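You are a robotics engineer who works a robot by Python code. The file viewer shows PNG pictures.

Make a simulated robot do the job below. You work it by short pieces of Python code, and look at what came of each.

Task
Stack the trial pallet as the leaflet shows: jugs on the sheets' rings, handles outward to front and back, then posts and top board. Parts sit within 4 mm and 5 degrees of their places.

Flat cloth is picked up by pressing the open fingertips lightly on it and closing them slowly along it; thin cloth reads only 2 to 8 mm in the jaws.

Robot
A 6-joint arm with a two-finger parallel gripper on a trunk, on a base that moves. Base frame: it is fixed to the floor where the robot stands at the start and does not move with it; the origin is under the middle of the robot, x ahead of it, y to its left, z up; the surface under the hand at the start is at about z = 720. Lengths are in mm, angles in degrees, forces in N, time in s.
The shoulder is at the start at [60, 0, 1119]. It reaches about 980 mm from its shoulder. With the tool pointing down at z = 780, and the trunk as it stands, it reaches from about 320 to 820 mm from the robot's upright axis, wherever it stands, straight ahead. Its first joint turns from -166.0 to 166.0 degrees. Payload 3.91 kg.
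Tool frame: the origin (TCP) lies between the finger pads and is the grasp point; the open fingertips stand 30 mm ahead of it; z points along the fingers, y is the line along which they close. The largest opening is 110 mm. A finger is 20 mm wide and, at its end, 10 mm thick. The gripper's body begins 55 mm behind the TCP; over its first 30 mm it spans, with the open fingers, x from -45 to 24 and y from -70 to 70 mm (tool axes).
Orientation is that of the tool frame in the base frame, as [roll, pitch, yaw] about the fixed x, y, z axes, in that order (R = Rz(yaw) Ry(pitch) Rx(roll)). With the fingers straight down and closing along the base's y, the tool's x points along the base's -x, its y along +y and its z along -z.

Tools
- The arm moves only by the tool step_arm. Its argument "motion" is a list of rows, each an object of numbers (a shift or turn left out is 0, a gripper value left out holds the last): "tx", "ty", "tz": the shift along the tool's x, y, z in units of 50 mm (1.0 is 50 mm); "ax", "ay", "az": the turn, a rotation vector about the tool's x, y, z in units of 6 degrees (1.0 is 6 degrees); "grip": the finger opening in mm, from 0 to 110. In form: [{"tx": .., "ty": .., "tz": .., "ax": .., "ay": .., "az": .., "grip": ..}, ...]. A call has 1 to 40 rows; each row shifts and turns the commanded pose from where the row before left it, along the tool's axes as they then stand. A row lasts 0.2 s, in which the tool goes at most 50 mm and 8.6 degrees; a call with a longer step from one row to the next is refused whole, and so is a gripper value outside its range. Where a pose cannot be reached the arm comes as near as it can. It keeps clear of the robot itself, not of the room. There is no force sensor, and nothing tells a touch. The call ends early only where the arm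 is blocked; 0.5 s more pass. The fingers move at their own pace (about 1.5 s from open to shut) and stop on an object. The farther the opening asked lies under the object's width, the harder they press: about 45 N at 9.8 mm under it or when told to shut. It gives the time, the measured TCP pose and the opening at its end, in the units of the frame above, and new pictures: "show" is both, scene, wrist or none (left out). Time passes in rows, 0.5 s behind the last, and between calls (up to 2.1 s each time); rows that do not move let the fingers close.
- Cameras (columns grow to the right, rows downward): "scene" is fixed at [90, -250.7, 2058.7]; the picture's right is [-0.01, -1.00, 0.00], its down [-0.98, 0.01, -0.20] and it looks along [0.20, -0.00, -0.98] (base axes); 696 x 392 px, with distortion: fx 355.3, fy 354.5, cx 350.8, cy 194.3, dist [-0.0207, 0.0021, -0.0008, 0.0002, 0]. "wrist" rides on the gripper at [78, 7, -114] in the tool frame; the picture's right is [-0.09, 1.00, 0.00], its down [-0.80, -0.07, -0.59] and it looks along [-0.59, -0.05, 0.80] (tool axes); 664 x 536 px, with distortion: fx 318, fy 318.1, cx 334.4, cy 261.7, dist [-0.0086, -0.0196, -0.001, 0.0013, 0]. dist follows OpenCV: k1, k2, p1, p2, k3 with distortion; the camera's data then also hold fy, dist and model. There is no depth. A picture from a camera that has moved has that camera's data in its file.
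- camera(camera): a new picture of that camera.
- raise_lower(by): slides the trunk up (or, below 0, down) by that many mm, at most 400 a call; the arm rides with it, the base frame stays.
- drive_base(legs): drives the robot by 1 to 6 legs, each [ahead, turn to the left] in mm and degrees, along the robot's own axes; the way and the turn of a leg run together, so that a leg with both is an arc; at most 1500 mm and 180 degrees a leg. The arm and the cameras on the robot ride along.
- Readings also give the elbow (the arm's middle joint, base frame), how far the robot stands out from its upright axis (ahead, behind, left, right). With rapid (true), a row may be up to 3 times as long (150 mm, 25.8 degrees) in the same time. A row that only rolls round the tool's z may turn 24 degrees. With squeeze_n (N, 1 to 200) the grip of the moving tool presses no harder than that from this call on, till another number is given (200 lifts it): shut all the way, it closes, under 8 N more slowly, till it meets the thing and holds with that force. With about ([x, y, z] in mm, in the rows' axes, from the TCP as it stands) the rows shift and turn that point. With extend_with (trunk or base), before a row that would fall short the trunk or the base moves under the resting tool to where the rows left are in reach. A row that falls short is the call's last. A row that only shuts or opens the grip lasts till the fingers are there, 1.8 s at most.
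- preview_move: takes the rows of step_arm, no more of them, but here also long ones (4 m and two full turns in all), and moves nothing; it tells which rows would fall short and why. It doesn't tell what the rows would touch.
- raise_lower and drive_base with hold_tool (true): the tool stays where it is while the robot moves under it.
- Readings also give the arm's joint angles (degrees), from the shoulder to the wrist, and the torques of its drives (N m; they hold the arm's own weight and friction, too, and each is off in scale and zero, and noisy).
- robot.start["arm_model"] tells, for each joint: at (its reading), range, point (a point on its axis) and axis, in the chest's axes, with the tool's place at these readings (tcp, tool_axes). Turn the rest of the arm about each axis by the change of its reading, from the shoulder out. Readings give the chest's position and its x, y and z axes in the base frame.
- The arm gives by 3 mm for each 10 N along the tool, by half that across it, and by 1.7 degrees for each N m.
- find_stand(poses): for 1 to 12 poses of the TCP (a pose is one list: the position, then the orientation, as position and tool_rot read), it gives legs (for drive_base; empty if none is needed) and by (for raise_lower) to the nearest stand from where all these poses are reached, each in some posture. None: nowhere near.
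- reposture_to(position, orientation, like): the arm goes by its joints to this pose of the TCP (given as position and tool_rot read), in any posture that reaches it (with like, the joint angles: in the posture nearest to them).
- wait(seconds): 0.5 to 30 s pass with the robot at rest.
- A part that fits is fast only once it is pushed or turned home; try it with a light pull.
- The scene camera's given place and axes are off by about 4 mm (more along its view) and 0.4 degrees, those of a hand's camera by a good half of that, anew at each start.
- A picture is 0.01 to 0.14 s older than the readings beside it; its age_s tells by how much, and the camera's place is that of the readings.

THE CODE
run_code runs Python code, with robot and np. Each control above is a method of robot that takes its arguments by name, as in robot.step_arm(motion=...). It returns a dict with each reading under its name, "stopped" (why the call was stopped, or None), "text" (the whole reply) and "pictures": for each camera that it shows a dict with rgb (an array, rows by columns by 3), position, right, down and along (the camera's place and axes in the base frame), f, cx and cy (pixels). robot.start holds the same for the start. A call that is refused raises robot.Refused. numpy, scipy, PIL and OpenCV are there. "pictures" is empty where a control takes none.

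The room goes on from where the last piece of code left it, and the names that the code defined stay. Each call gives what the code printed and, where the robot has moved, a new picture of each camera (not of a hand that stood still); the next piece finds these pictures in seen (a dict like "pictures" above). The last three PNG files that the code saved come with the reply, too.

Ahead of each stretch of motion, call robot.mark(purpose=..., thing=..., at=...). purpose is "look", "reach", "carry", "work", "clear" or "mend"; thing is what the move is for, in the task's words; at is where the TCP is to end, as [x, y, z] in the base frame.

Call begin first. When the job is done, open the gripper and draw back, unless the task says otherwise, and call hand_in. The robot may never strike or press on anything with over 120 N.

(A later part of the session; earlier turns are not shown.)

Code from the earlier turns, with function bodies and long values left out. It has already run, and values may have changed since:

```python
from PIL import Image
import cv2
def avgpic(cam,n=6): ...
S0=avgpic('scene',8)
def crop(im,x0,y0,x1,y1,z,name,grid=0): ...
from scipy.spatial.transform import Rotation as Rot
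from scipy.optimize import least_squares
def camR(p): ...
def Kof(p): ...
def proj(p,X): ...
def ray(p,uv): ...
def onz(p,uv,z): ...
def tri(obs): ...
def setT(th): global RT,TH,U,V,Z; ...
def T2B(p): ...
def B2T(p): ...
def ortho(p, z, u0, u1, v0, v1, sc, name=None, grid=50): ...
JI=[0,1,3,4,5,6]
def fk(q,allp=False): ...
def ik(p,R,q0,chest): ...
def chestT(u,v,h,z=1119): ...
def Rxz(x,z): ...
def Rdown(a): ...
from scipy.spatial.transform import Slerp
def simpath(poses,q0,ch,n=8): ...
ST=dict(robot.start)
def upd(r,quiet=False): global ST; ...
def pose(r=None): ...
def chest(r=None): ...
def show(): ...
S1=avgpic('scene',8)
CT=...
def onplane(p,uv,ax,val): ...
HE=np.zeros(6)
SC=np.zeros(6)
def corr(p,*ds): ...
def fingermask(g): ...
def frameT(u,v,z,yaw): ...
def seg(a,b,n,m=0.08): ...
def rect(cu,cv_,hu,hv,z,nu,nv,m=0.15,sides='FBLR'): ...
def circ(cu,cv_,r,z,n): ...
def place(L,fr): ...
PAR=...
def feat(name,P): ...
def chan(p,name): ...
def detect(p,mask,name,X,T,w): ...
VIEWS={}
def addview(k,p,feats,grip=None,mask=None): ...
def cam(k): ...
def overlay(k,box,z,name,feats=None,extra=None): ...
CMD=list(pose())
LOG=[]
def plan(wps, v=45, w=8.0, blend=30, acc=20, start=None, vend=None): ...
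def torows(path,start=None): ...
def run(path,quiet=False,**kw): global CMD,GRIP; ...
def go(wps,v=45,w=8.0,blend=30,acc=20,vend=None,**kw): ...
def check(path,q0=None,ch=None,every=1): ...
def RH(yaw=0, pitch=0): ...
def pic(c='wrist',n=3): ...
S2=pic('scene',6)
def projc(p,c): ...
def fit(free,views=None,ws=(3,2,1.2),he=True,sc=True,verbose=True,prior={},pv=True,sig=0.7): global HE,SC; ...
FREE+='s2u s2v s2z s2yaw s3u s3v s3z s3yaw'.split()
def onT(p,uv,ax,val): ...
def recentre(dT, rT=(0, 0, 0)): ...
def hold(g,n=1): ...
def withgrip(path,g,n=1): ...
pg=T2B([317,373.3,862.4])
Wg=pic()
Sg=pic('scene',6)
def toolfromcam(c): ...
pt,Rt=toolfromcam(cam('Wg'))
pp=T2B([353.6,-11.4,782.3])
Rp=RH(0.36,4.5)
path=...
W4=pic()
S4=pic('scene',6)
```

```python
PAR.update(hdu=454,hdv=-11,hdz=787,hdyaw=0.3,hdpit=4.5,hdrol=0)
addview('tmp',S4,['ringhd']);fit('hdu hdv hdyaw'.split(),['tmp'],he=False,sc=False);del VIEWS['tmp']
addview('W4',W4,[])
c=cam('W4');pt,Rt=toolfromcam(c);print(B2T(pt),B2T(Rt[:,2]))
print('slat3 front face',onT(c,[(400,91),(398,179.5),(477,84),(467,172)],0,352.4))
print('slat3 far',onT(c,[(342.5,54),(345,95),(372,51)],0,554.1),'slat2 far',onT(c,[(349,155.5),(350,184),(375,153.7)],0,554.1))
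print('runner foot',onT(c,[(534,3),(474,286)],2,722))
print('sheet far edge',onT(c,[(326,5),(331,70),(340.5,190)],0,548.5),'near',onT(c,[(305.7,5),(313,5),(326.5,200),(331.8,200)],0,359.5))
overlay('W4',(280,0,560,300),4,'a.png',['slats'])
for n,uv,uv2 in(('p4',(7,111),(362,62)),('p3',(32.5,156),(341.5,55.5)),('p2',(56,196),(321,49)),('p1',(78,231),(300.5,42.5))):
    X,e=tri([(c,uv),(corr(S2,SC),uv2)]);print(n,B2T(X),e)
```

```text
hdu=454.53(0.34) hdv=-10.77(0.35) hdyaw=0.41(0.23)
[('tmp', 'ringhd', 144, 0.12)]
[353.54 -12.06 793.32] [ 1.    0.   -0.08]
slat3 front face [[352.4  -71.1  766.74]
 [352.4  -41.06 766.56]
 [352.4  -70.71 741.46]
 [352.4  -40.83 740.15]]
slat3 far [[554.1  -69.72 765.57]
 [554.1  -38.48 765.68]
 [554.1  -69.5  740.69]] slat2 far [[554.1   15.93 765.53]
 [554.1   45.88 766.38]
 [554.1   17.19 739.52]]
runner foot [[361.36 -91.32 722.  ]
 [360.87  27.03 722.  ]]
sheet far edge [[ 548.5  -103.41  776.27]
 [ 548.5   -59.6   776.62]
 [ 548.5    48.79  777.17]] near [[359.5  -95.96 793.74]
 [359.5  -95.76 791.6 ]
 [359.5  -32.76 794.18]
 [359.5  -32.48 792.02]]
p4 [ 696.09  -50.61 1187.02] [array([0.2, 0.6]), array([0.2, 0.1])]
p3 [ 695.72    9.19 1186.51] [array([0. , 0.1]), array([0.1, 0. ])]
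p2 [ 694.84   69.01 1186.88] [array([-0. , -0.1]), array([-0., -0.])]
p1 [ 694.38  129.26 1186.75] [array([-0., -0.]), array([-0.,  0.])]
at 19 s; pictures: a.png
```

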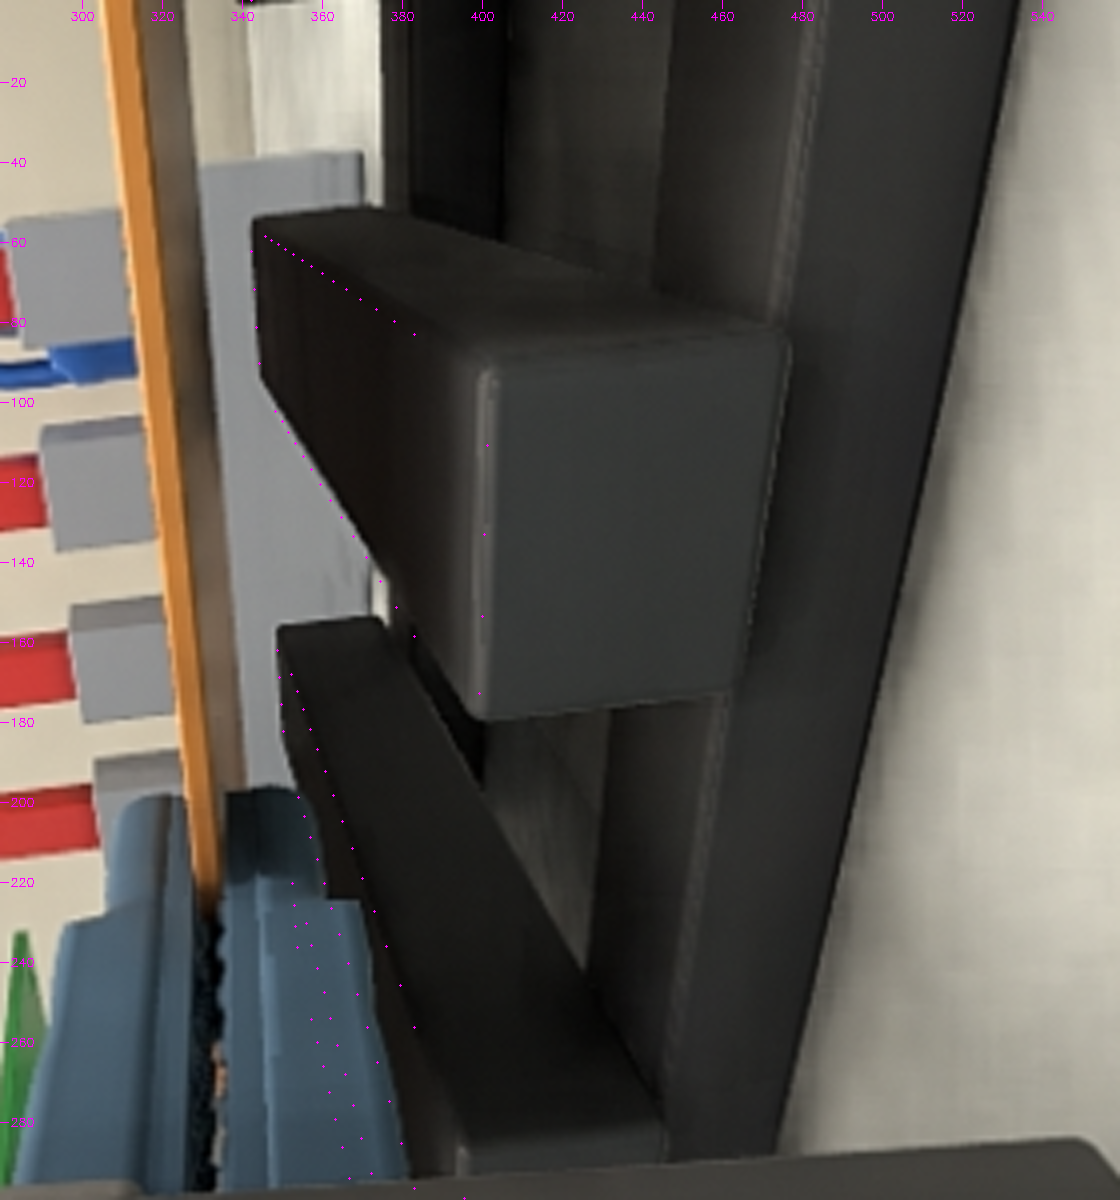

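```python
p1=CMD[0]+T2B([-0.4,0.2,-11.2])
run(withgrip(plan([(p1,CMD[1])],v=8,acc=5),40))
Wr=pic()
crop(Wr,200,0,664,330,3,'a.png',20)
# leaflet, rectified from the scene camera
SA=np.mean([p['rgb'].astype(float) for p in(S0,S1,S2,S4,Sg)],0)
src=np.float32([(420.3,39.7),(558.5,84),(507,157.5),(393.8,120.3)]);dst=np.float32([(0,0),(1500,0),(1500,1000),(0,1000)])
o=cv2.warpPerspective(SA.astype(np.float32),cv2.getPerspectiveTransform(src,dst),(1500,1000),flags=cv2.INTER_LANCZOS4)
o=o+1.2*(o-cv2.GaussianBlur(o,(0,0),9));Image.fromarray(np.clip(o,0,255).astype(np.uint8)).save('b.png')
```

```text
rows 4 t 20.9 TCP [354.61 -11.49 781.8 ] read-cmd [ 1.41 -0.29 -1.3 ] [ 0.1  -0.1  -0.26] grip 39.8 q [ -29   79  122 -101   90  111] cz 1118.6
at 21 s; pictures: scene, wrist, a.png, b.png
```

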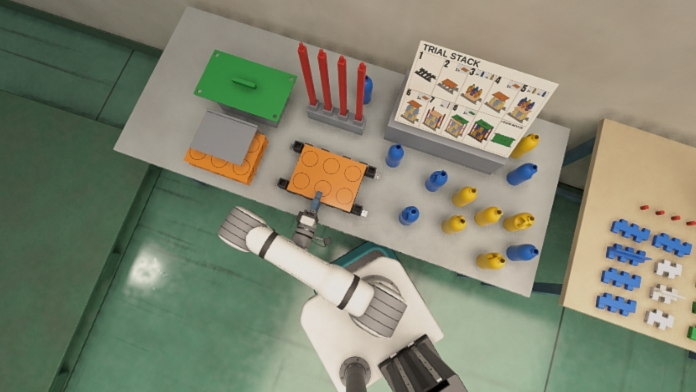

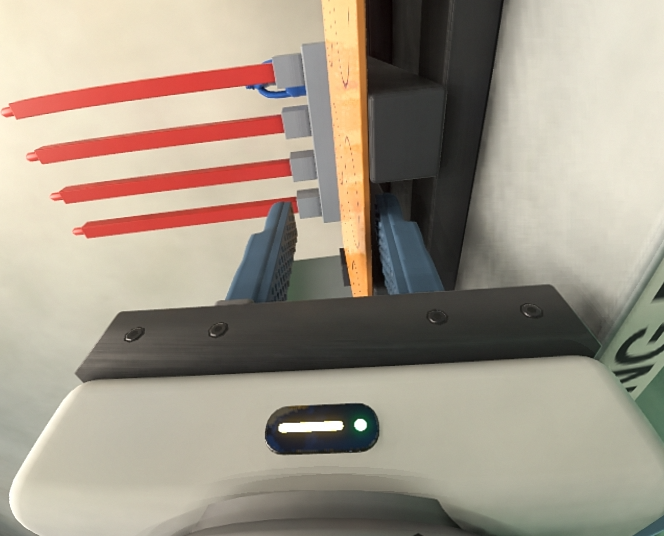

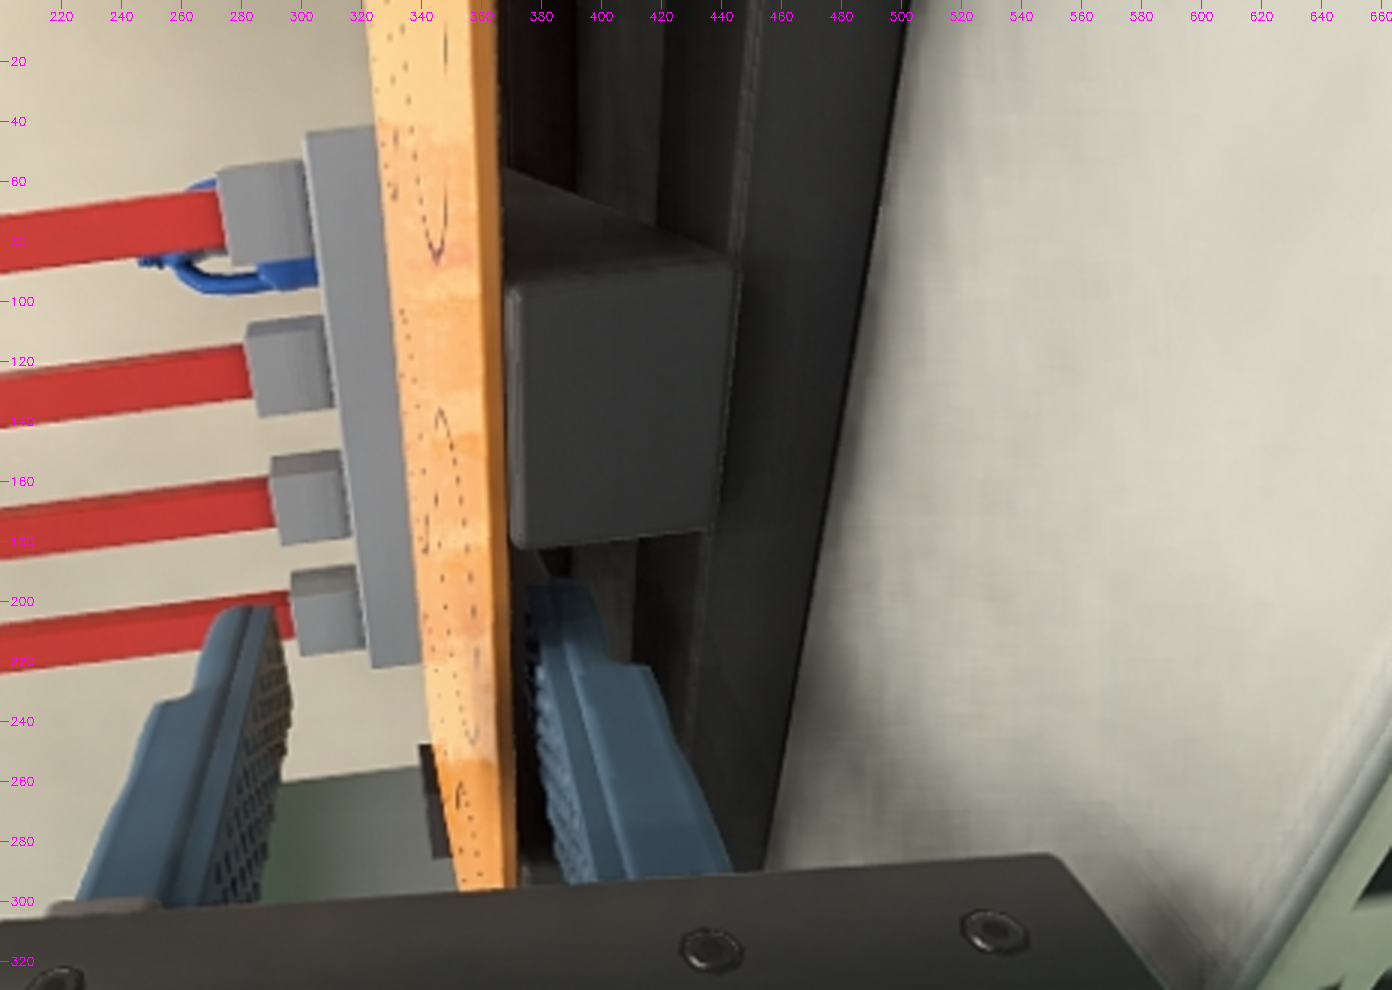

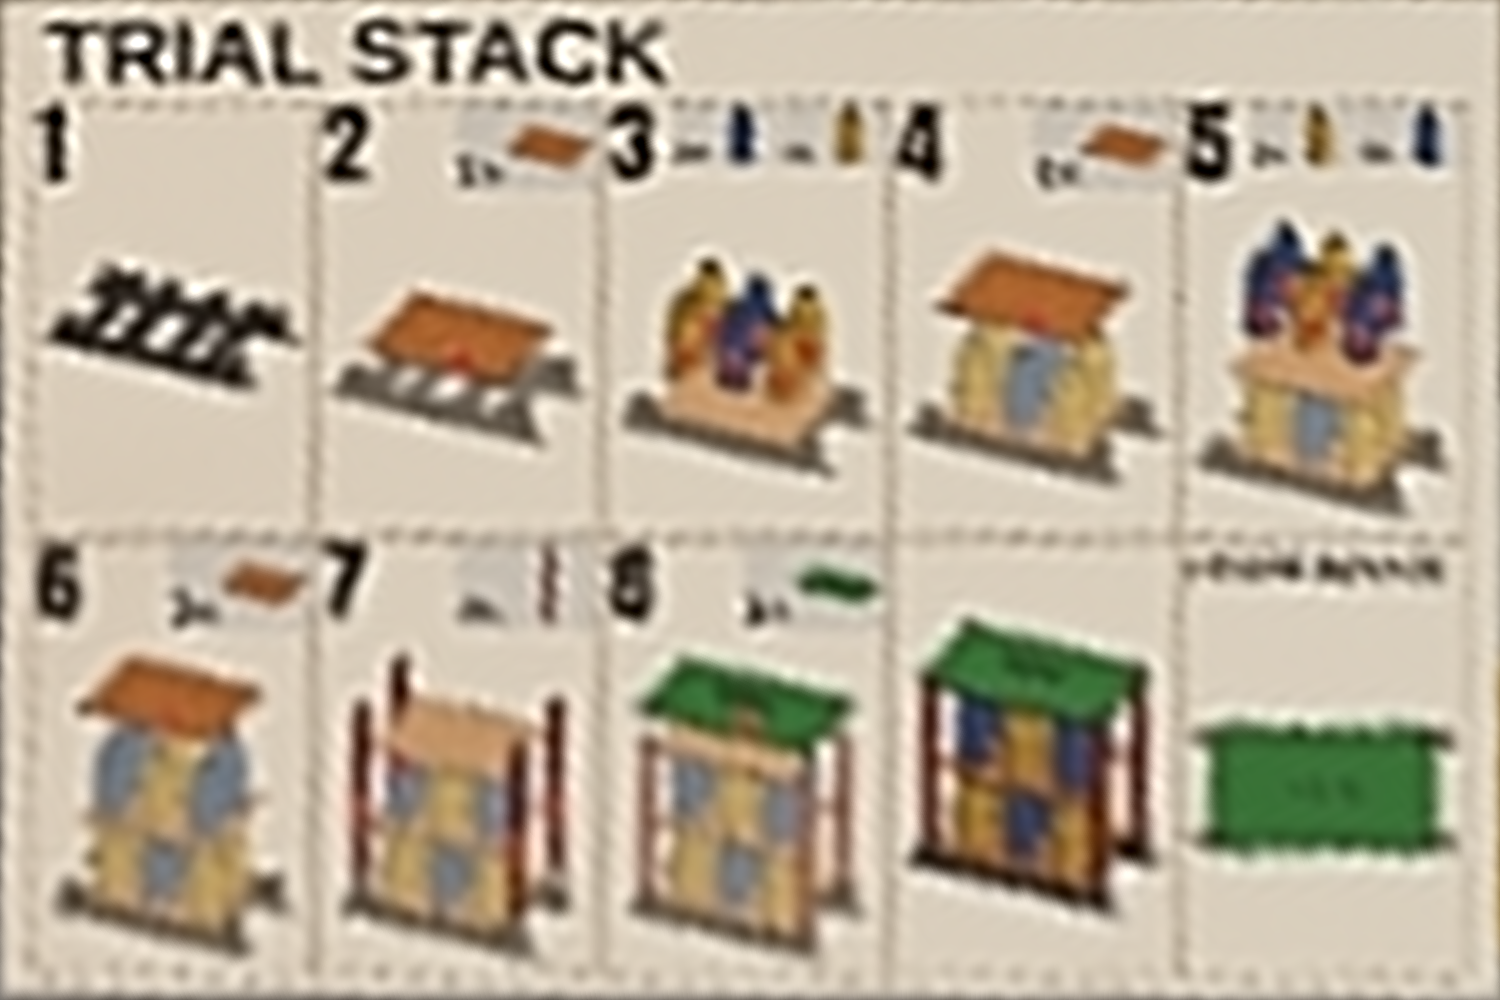

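```python
recentre([0.6,-0.4,-1.0],[0.05,-0.15,-0.15])
pw=CMD[0]-50*CMD[1][:,2]
Rmid=Rxz(T2B([-0.5,-0.8,-0.4]),T2B([0.55,-0.2,-0.8]))
wps=[(pw,CMD[1]),(T2B([330,-15,880]),RH(0,20),80),(T2B([470,-120,1010]),Slerp([0,1],Rot.from_matrix([RH(0,20),Rdown(180)]))(0.55).as_matrix()),(T2B([500,-320,1070]),Slerp([0,1],Rot.from_matrix([RH(0,20),Rdown(180)]))(0.85).as_matrix()),(T2B([465,-495,1080]),Rdown(170))]
path=plan(wps,blend=35)
check(path);print(robot.preview_move(motion=torows(path))['text'])
def camat(p,R):
    t=corr(CT,HE);q=dict(t);q['position']=p+R@t['position'];q['right'],q['down'],q['along']=camR(t)@R.T;return q
LF=onz(corr(S2,SC),[(393.8,120.3),(507,157.5)],835);LT=onz(corr(S2,SC),[(420.3,39.7),(558.5,84)],1080)
print(B2T(LF),B2T(LT))
for i,(p,R,g) in enumerate(path):
    print(i,B2T(p).round(),B2T(R[:,2]),proj(camat(p,R),np.vstack([LF,LT,T2B([453,-11,768])])).round().tolist())
```

```text
check True rows 22 min [ -36.    7.  121. -103.   29.  -17.] max [ 77.  79. 142.   0.  89. 112.] end [ 77.  11. 121.   0.  48. -17.] maxstep [ 8. 10.  6. 14.  6. 16.] 0.0
every row is in reach
[[ 723.85 -177.25  835.  ]
 [ 728.86 -607.43  835.  ]] [[ 895.45 -174.94 1080.  ]
 [ 898.13 -615.42 1080.  ]]
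0 [340. -12. 783.] [ 1.    0.   -0.08] [[251.0, -58.0], [30.0, -1366.0], [114.0, -10.0], [-32.0, -480.0], [344.0, 159.0]]
1 [318. -12. 793.] [ 1.   0.  -0.1] [[254.0, -54.0], [78.0, -1124.0], [117.0, -9.0], [-15.0, -446.0], [349.0, 149.0]]
2 [315. -13. 825.] [ 0.98  0.   -0.19] [[250.0, -52.0], [72.0, -1100.0], [100.0, -6.0], [-59.0, -485.0], [372.0, 145.0]]
3 [327. -16. 864.] [ 0.95 -0.01 -0.3 ] [[244.0, -46.0], [49.0, -1102.0], [75.0, 3.0], [-134.0, -546.0], [401.0, 145.0]]
4 [342. -24. 891.] [ 0.92 -0.05 -0.39] [[238.0, -14.0], [55.0, -788.0], [65.0, 42.0], [-130.0, -420.0], [423.0, 156.0]]
5 [360. -38. 908.] [ 0.89 -0.1  -0.45] [[236.0, 32.0], [70.0, -479.0], [69.0, 101.0], [-82.0, -234.0], [444.0, 171.0]]
6 [379. -51. 925.] [ 0.84 -0.15 -0.52] [[239.0, 72.0], [81.0, -297.0], [78.0, 156.0], [-50.0, -109.0], [468.0, 180.0]]
7 [397. -65. 942.] [ 0.79 -0.2  -0.59] [[245.0, 107.0], [90.0, -176.0], [90.0, 205.0], [-25.0, -18.0], [494.0, 181.0]]
8 [415. -79. 959.] [ 0.72 -0.23 -0.65] [[253.0, 137.0], [97.0, -89.0], [106.0, 250.0], [-27.0, 40.0], [522.0, 174.0]]
9 [433. -92. 976.] [ 0.66 -0.25 -0.71] [[264.0, 162.0], [58.0, -80.0], [124.0, 291.0], [-62.0, 78.0], [548.0, 160.0]]
10 [ 451. -106.  992.] [ 0.58 -0.26 -0.77] [[276.0, 182.0], [37.0, -45.0], [145.0, 329.0], [-73.0, 128.0], [571.0, 139.0]]
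11 [ 467. -125. 1008.] [ 0.5  -0.25 -0.82] [[292.0, 201.0], [34.0, 2.0], [172.0, 364.0], [-69.0, 183.0], [590.0, 120.0]]
12 [ 476. -159. 1022.] [ 0.43 -0.24 -0.87] [[317.0, 224.0], [48.0, 57.0], [210.0, 400.0], [-50.0, 240.0], [611.0, 115.0]]
13 [ 482. -201. 1034.] [ 0.36 -0.22 -0.91] [[347.0, 245.0], [72.0, 109.0], [255.0, 433.0], [-20.0, 296.0], [633.0, 112.0]]
14 [ 488. -242. 1047.] [ 0.29 -0.2  -0.94] [[378.0, 259.0], [98.0, 154.0], [304.0, 460.0], [15.0, 346.0], [652.0, 103.0]]
15 [ 495. -283. 1059.] [ 0.22 -0.16 -0.96] [[410.0, 267.0], [126.0, 192.0], [359.0, 481.0], [53.0, 391.0], [666.0, 89.0]]
16 [ 496. -325. 1069.] [ 0.15 -0.13 -0.98] [[444.0, 272.0], [158.0, 226.0], [418.0, 496.0], [98.0, 431.0], [679.0, 75.0]]
17 [ 490. -368. 1073.] [ 0.11 -0.1  -0.99] [[481.0, 274.0], [194.0, 255.0], [482.0, 505.0], [152.0, 465.0], [694.0, 63.0]]
18 [ 482. -410. 1075.] [ 0.07 -0.07 -1.  ] [[521.0, 272.0], [232.0, 279.0], [551.0, 508.0], [210.0, 493.0], [707.0, 49.0]]
19 [ 473. -453. 1078.] [ 0.03 -0.04 -1.  ] [[563.0, 264.0], [271.0, 297.0], [622.0, 501.0], [270.0, 516.0], [713.0, 33.0]]
20 [ 467. -484. 1079.] [ 0.01 -0.01 -1.  ] [[593.0, 254.0], [299.0, 306.0], [672.0, 488.0], [314.0, 529.0], [709.0, 23.0]]
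21 [ 465. -495. 1080.] [-0.  0. -1.] [[604.0, 249.0], [309.0, 309.0], [689.0, 481.0], [331.0, 533.0], [706.0, 20.0]]
at 21 s; pictures: scene, wrist
```

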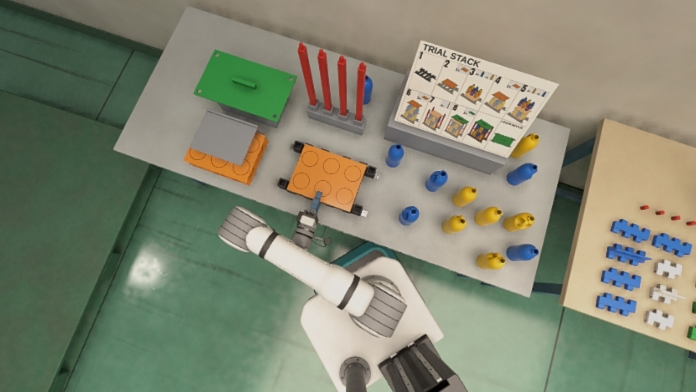

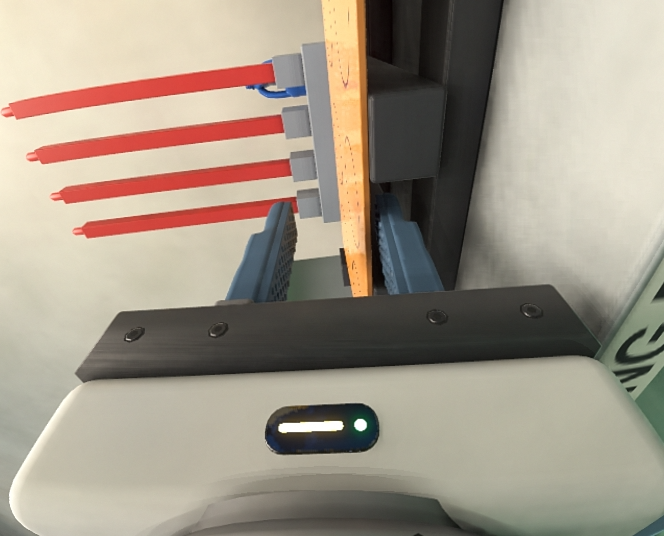

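```python
robot.mark(purpose='clear',thing='sheet',at=T2B([470,-120,1010]).tolist())
pw=CMD[0]-62*CMD[1][:,2]
path=plan([(pw,CMD[1]),(T2B([320,-15,880]),RH(0,20)),wps[2]+(80,)],blend=20,acc=14)
print([B2T(a[0]).round().tolist() for a in path[:5]])
assert check(path)[0]
run(path)
W5=pic();S5=pic('scene',6)
crop(W5,0,0,400,330,3,'a.png',20)
```

```text
[[344.0, -12.0, 783.0], [320.0, -12.0, 785.0], [297.0, -12.0, 797.0], [308.0, -14.0, 839.0], [321.0, -17.0, 878.0]]
check True rows 14 min [ -40.   17.  122. -101.   34.   66.] max [  9.  79. 143. -68.  89. 112.] end [  9.  17. 135. -68.  34.  66.] maxstep [ 6. 11.  8.  8.  6.  9.] 0.0
  rows 14 t 24.1 TCP [ 470.82 -121.29 1007.9 ] read-cmd [ 0.82 -1.29 -2.1 ] [0.04 0.45 0.18] grip 79.7 q [  9  18 134 -68  34  65] cz 1118.6
at 24 s; pictures: scene, wrist, a.png
```

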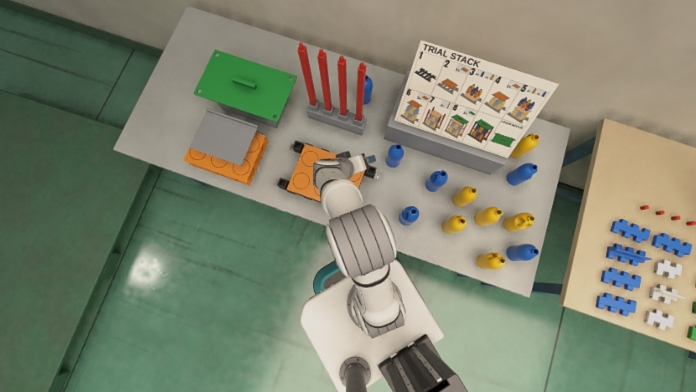

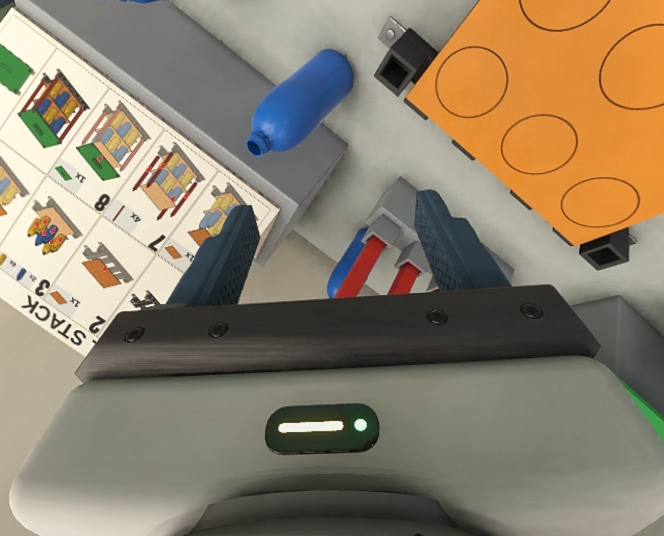

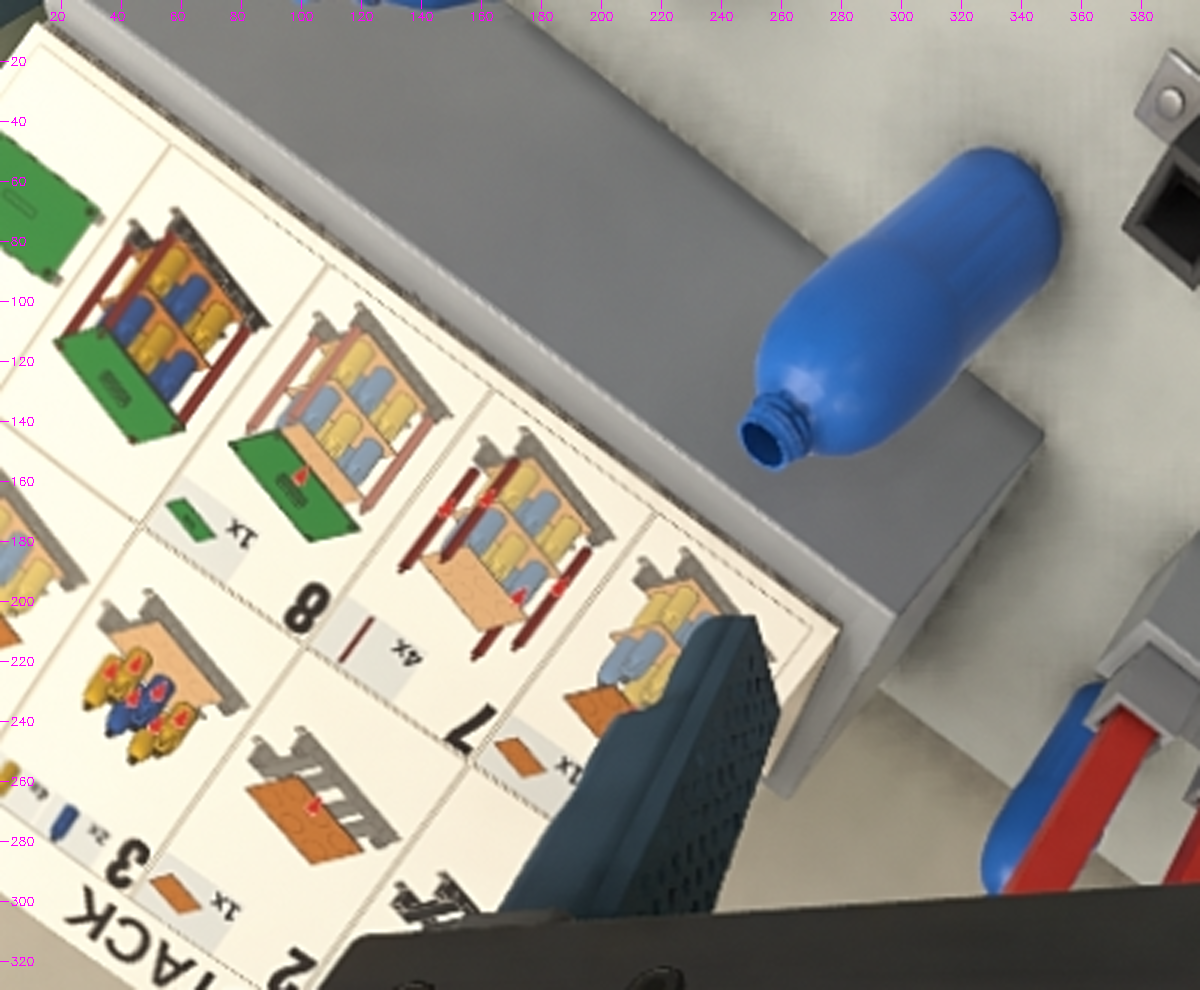

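```python
PAR.update(L1u=453.5,L1v=-10.6,L1z=768,L1yaw=0.35)
addview('W5',W5,['ringL1','edgeL1','sockO'])
FREE+='L1u L1v L1z L1yaw'.split()
fit(FREE,ws=(3,2,1.2));print(VIEWS['W5']['d'])
overlay('W5',(360,0,664,290),3.5,'a.png')
robot.mark(purpose='reach',thing='yellow jug',at=T2B([440,-502,850]).tolist())
path=plan([wps[3],wps[4]],blend=40)
assert check(path)[0]
run(path)
W6=pic();S6=pic('scene',6)
crop(W6,0,0,664,320,2,'b.png',20)
```

```text
pu=453.11(1.14) pv=-10.66(1.36) pz=765.14(1.40) pyaw=0.35(0.08) sL=101.06(0.32) a1=43.07(0.16) a2=109.92(0.29) sw=15.37(0.09) su=79.86(0.33) sv=148.16(0.40) so=15.93(0.11) sz=7.85(0.68) hu=94.78(0.26) hv=124.78(0.36) ru=45.96(0.13) rv=85.91(0.22) rr=30.43(0.08) s1u=417.59(1.02) s1v=374.28(1.57) s1z=863.24(1.01) s1yaw=0.28(0.09) bu=653.29(1.45) bv=376.23(1.71) bz=872.98(1.55) byaw=0.31(0.16) bhu=96.67(0.42) bhv=165.52(0.56) bhr=7.47(0.44) s2u=417.67(1.02) s2v=374.29(1.57) s2z=816.15(1.05) s2yaw=0.22(0.13) s3u=417.57(1.02) s3v=374.25(1.57) s3z=769.15(1.11) s3yaw=0.22(0.12) L1u=452.57(1.16) L1v=-11.28(1.43) L1z=768.68(1.25) L1yaw=0.06(0.10)
HE [ 0.27  0.29  0.24 -0.23 -0.03 -0.01] [1.03 1.02 1.34 0.09 0.05 0.06] SC [ 0.45  0.44 -1.09 -0.02  0.18 -0.26]
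[ 0.12  0.54  0.41 -0.03 -0.    0.01]
check True rows 11 min [ 11.   7. 121. -66.  29. -17.] max [ 77.  16. 136.  -0.  48.  63.] end [ 77.  11. 121.  -0.  48. -17.] maxstep [ 8.  3.  2. 14.  4. 16.] 0.0
  rows 11 t 26.9 TCP [ 468.24 -496.81 1079.  ] read-cmd [ 3.24 -1.81 -1.  ] [0.21 0.06 0.4 ] grip 79.7 q [ 78  11 120   0  48 -18] cz 1118.6
at 27 s; pictures: scene, wrist, a.png, b.png
```

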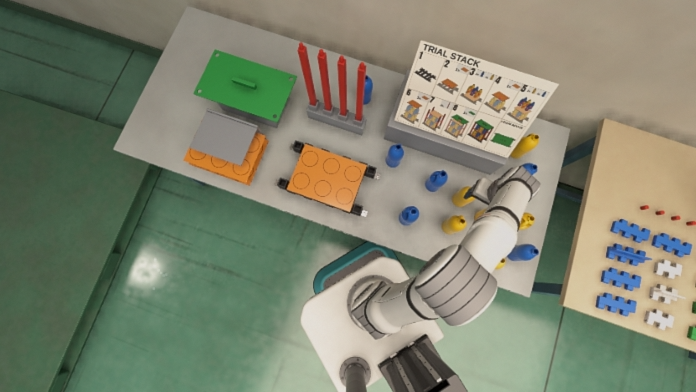

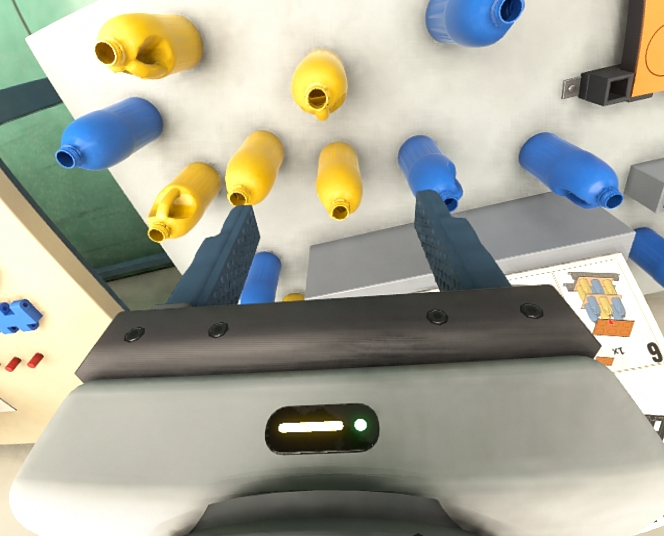

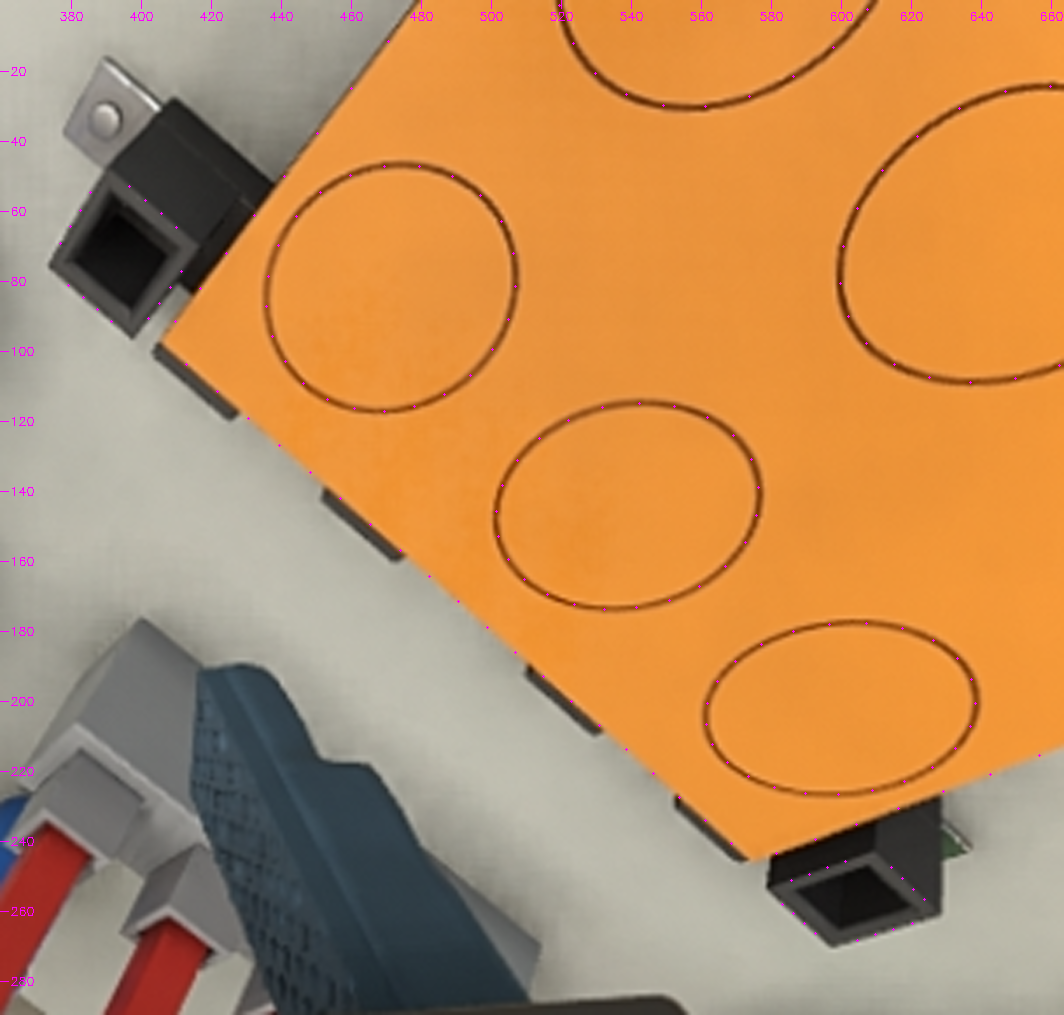

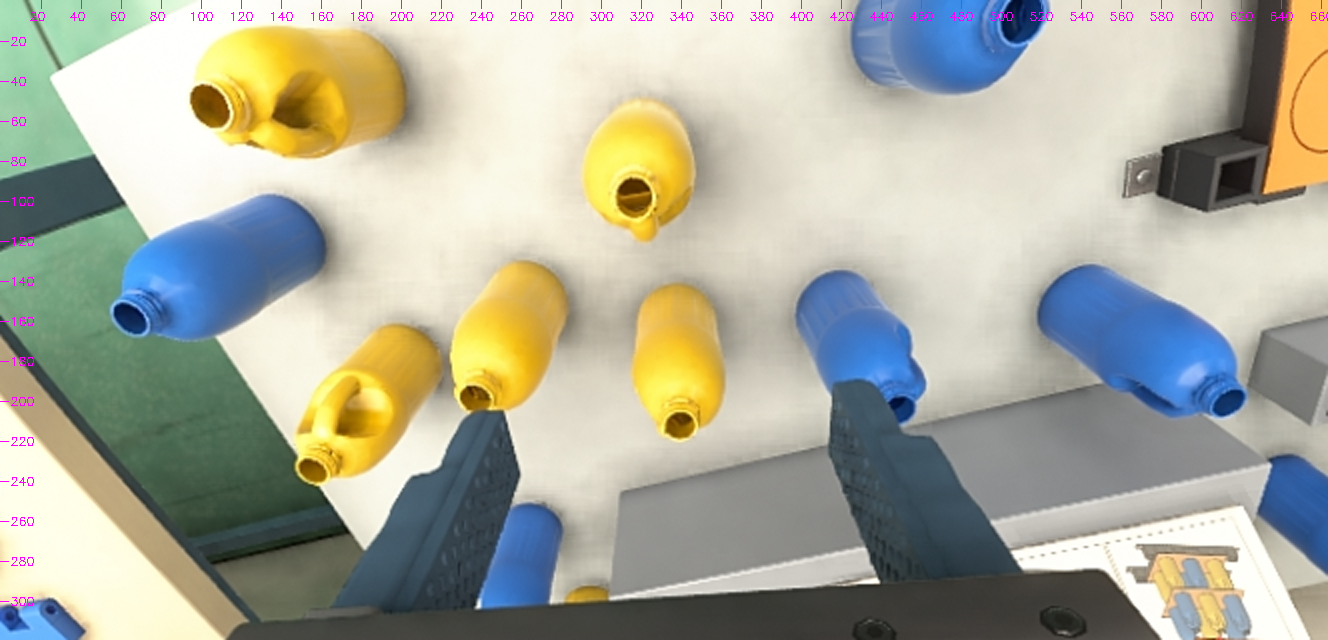

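```python
def H4(p,R):
    M=np.eye(4);M[:3,:3]=R;M[:3,3]=p;return M
def rc(M,dT,rT):return H4(M[:3,3]+T2B(dT),Rot.from_rotvec(np.radians(T2B(rT))).as_matrix()@M[:3,:3])
T0=H4(np.array([343.6,-71.6,1192.1]),Rot.from_euler('xyz',[-179.9,0.1,-149.6],degrees=True).as_matrix())
CH=[(np.eye(4),T0)];prev=T0;A=np.eye(4)
for i,a in enumerate(LOG):
    if i==2:prev=rc(prev,[-1.2,-0.1,1.2],[-0.1,0.2,0])
    if i==5:prev=rc(prev,[0.6,-0.4,-1.0],[0.05,-0.15,-0.15])
    M=H4(a[1],a[2]);A=A@np.linalg.inv(prev)@M;prev=M;CH.append((A,H4(*pose(a[5]))))
def chainfit(CH,lam=1.0,verbose=False):
    An=np.linalg.inv(CH[-1][0]);M0=CH[-1][1]
    def mk(x):return H4(M0[:3,3]+x[:3],Rot.from_rotvec(np.radians(x[3:])).as_matrix()@M0[:3,:3])
    def res(x):
        M=mk(x);o=[]
        for A,Rd in CH:
            E=M@An@A;o.append(np.r_[B2T(Rd[:3,3]-E[:3,3]),B2T(np.degrees(Rot.from_matrix(Rd[:3,:3]@E[:3,:3].T).as_rotvec()))])
        return np.array(o)
    w=lam**np.arange(len(CH))[::-1]
    x=least_squares(lambda x:(res(x)/np.r_[1,1,1,.2,.2,.2]*np.sqrt(w)[:,None]).ravel(),np.zeros(6),method='lm').x
    if verbose:print(res(x))
    return mk(x)
M=chainfit(CH,1,True)
crop(W6,40,0,360,260,4,'a.png',20);crop(W6,380,0,664,260,4,'b.png',20)
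```

```text
[[-0.43  0.94 -0.22 -0.03 -0.15 -0.01]
 [-0.75  0.08  0.05 -0.13  0.05 -0.01]
 [-1.28  1.06  0.6  -0.13  0.05  0.01]
 [ 0.79  0.85  0.36 -0.13 -0.25 -0.11]
 [ 0.1  -0.26  0.12 -0.03 -0.05 -0.27]
 [ 0.57  0.18  0.12 -0.03 -0.05 -0.27]
 [-0.12 -1.22 -1.32 -0.04  0.35  0.02]
 [ 1.13 -1.63  0.31  0.13 -0.04  0.24]]
at 27 s; pictures: a.png, b.png
```

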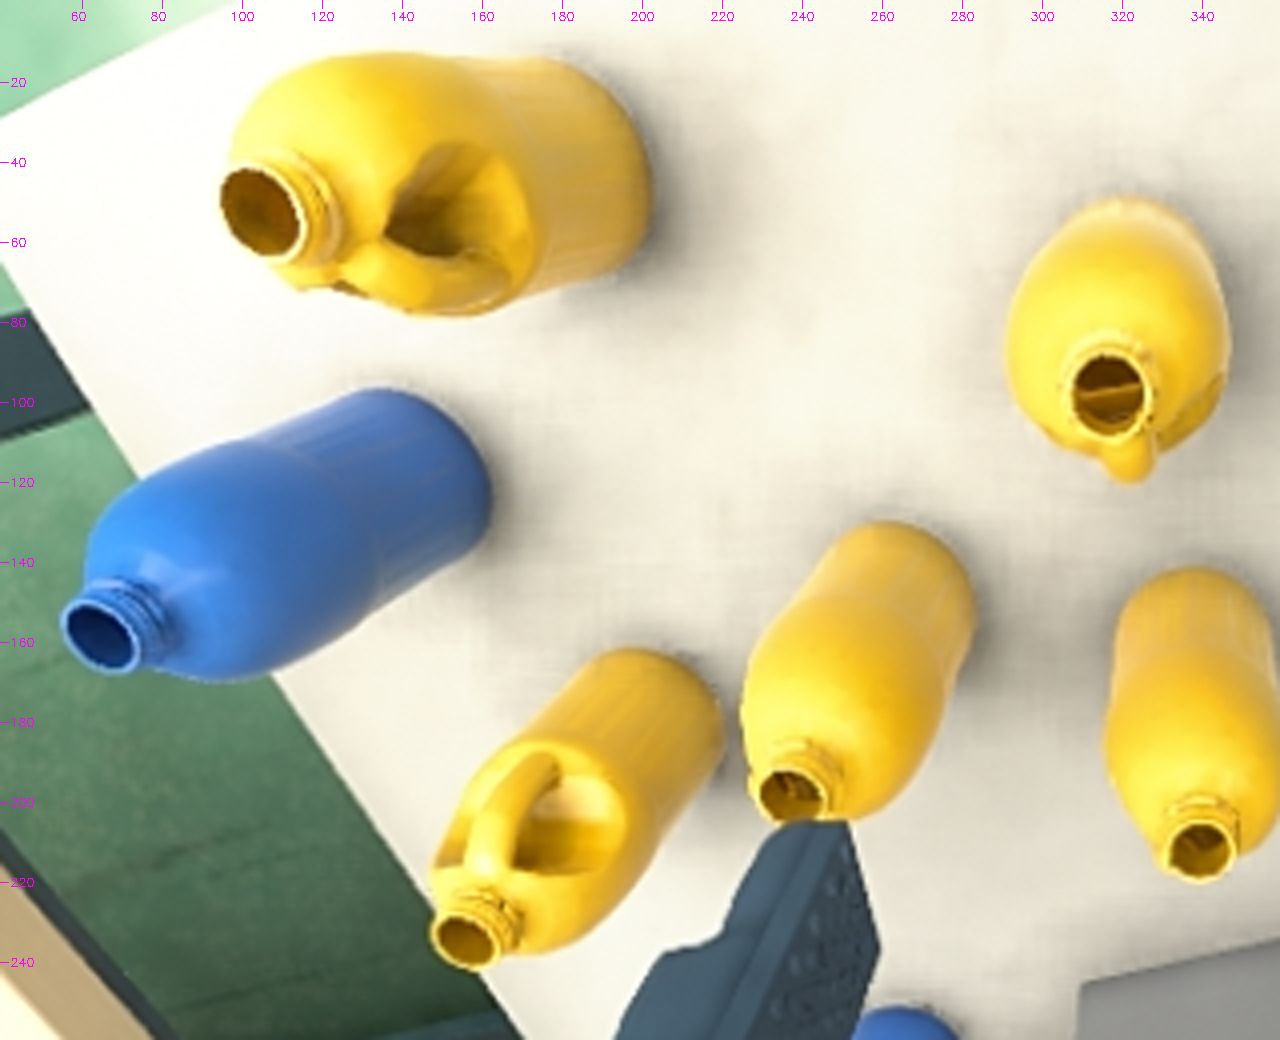

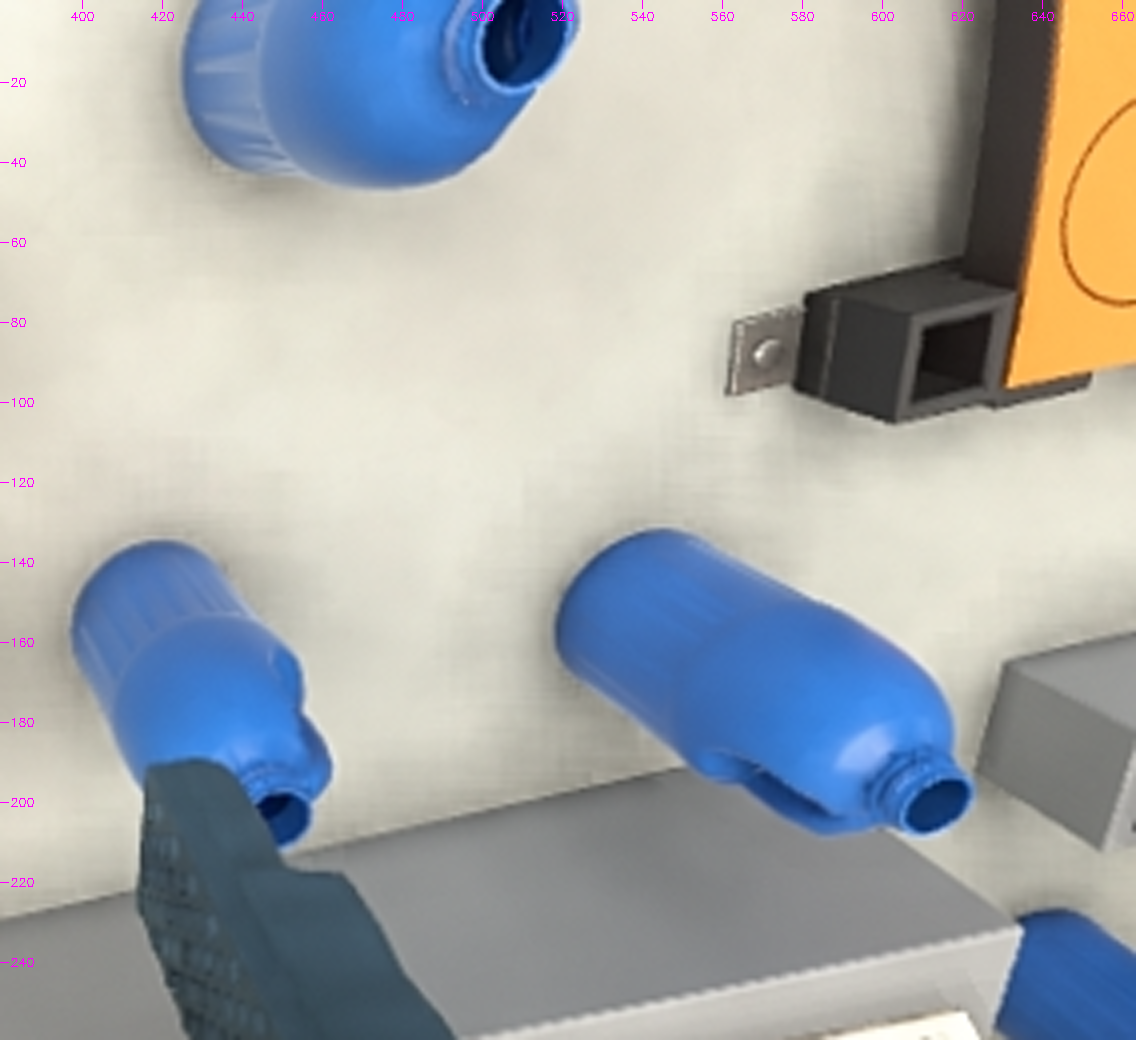

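```python
def run(path,quiet=False,**kw):
    global CMD,CH
    for i in range(0,len(path),40):
        part=path[i:i+40];prev=H4(*CMD);r=robot.step_arm(motion=torows(part),**kw);upd(r,True)
        p,R=pose();M=H4(part[-1][0],part[-1][1])
        e=B2T(p-M[:3,3]);er=B2T(np.degrees(Rot.from_matrix(R@M[:3,:3].T).as_rotvec()));LOG.append((ST['time_s'],part[-1][0],part[-1][1],e,er,r))
        if not quiet: print('  rows',len(part),'t',ST['time_s'],'TCP',B2T(p),'read-cmd',e,er,'grip',ST['grip_width'],'q',np.round(ST['joint angles']).astype(int)[JI],'cz',ST['chest position'][2])
        if r['stopped']:
            print('STOPPED',r['text']);resetchain();raise RuntimeError('stopped')
        CH.append((CH[-1][0]@np.linalg.inv(prev)@M,H4(p,R)));CH=CH[-14:]
        M=chainfit(CH,0.85);CMD=[M[:3,3],M[:3,:3]]
    return r
def resetchain():
    global CMD,CH
    CMD=list(pose());CH=[(np.eye(4),H4(*CMD))]
M=chainfit(CH,0.85);CMD=[M[:3,3],M[:3,:3]]
addview('W6',W6,['ringL1','edgeL1','sockO'])
fit(FREE,ws=(2.5,1.2),verbose=0);print(VIEWS['W6']['d'],HE)
ZT=721.5
HK=np.array([0,2,6,15,45,72,80,90,100,110,120,128,135,140,143,147,156.]);RK=np.array([25,27.5,29,29,29,29,30,30,29,27.5,24.5,21,16,11,10.5,10,10.])
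JH=156.
def colour(p,col):
    im=p['rgb'].astype(np.float32);R,G,B=im[...,0],im[...,1],im[...,2]
    return (B-R)/(B+R+40) if col=='B' else (np.minimum(R,G*1.25)-B)/(np.maximum(R,G)+B+40)
def contour(p,col,mask=None,thr=None,up=4):
    I=colour(p,col);thr=thr or (0.17 if col=='B' else 0.2)
    Iu=cv2.resize(I,None,fx=up,fy=up,interpolation=cv2.INTER_CUBIC)
    cs,_=cv2.findContours((Iu>thr).astype(np.uint8),cv2.RETR_EXTERNAL,cv2.CHAIN_APPROX_NONE)
    P=np.vstack([c[::up,0] for c in cs if len(c)>20*up]);P=(P+0.5)/up-0.5
    H,W=I.shape;ok=(P[:,0]>2)&(P[:,0]<W-3)&(P[:,1]>2)&(P[:,1]<H-3)
    if mask is not None:ok&=mask[P[:,1].round().astype(int).clip(0,H-1),P[:,0].round().astype(int).clip(0,W-1)]==0
    return P[ok]
def sild(o,D,c,z0,hk=None,rk=None):
    hk=HK if hk is None else hk;rk=RK if rk is None else rk
    h=np.linspace(0,hk[-1],158);r=np.interp(h,hk,rk)
    t=(z0+h[None]-o[2])/D[:,2:3];du=o[0]+D[:,0:1]*t-c[0];dv=o[1]+D[:,1:2]*t-c[1]
    d=np.hypot(du,dv)-r;i=d.argmin(1);k=np.arange(len(D))
    return d[k,i],h[i],np.degrees(np.arctan2(dv[k,i],du[k,i]))
JUG={'B0':[828,-30,135],'B1':[613,-222,-10],'B2':[573,-397,120],'B3':[412,-341,140],'B4':[702,-690,-100],'B5':[421,-763,-50],'Y0':[814,-668,40],'Y1':[551,-513,-40],'Y2':[508,-613,-100],'Y3':[524,-723,140],'Y4':[436,-504,0],'Y5':[356,-663,20]}
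for k in JUG:JUG[k]=np.array(JUG[k],float)
use=[('B1','W1'),('B1','W5'),('B1','W6'),('B5','W6'),('B2','W6'),('B3','W6'),('Y4','W6'),('Y5','W6'),('Y1','W6'),('Y2','W6'),('Y3','W6')]
CC={(v,c):contour(VIEWS[v]['p'],c,VIEWS[v]['m']) for v in('W1','W5','W6') for c in'BY'}
names=sorted({a for a,b in use});hid=[0,1,2,3,4,5,6,7,8,9,10,11,12,13,14,15,16]
for gate in(7,4,2.5):
    ob=[]
    for j,v in use:
        c=cam(v);D=B2T(ray(c,CC[v,j[0]]));o=B2T(c['position']);d,h,az=sild(o,D,JUG[j],ZT)
        ok=(np.abs(d)<gate)&~((np.abs((az-JUG[j][2]+180)%360-180)<75)&(h>78)&(h<146));ob.append((j,o,D[ok]))
    RK0=RK.copy()
    def res(x):
        rk=x[:len(RK)];hk=HK.copy();hk[-1]=x[len(RK)];cs=dict(zip(names,x[len(RK)+1:].reshape(-1,2)))
        return np.concatenate([sild(o,D,cs[j],ZT,hk,rk)[0] for j,o,D in ob]+[(rk-RK0)*0.5])
    r=least_squares(res,np.r_[RK,HK[-1],np.concatenate([JUG[j][:2] for j in names])],loss='soft_l1',f_scale=0.5,diff_step=None,max_nfev=15)
    RK=r.x[:len(RK)];HK[-1]=r.x[len(RK)]
    for j,c in zip(names,r.x[len(RK)+1:].reshape(-1,2)):JUG[j][:2]=c
    print(np.median(np.abs(r.fun)))
print(np.c_[HK,RK].T);print({j:JUG[j] for j in names})
def jugwire(c,z0,hs=(0,40,80,100,120,135,None)):
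    return np.vstack([T2B(circ(c[0],c[1],np.interp(h if h is not None else HK[-1],HK,RK),z0+(h if h is not None else HK[-1]),40)[0][0]) for h in hs])
overlay('W6',(40,0,664,260),2.2,'a.png',[],np.vstack([jugwire(JUG[j],ZT,(0,85,None)) for j in names]))
overlay('W5',(230,30,370,170),7,'b.png',[],jugwire(JUG['B1'],ZT))
```

```text
[ 0.1   0.03 -0.08  0.    0.01  0.  ] [ 0.25  0.4   0.09 -0.23 -0.03 -0.01]
0.369112208208886
0.36170214837806647
0.32577994980147373
[[  0.     2.     6.    15.    45.    72.    80.    90.   100.   110.   120.   128.   135.   140.   143.   147.   166.1 ]
 [ 24.63  26.09  27.99  27.48  26.77  26.77  27.23  28.33  28.05  28.01  27.19  25.99  16.04  11.    10.5   16.01   8.93]]
{'B1': array([ 612.57, -222.98,  -10.  ]), 'B2': array([ 573.01, -396.98,  120.  ]), 'B3': array([ 413.16, -341.96,  140.  ]), 'B5': array([ 425.38, -761.54,  -50.  ]), 'Y1': array([ 551.29, -511.84,  -40.  ]), 'Y2': array([ 509.36, -611.48, -100.  ]), 'Y3': array([ 526.6 , -721.03,  140.  ]), 'Y4': array([ 439.3 , -504.45,    0.  ]), 'Y5': array([ 359.61, -662.75,   20.  ])}
at 27 s; pictures: a.png, b.png
```

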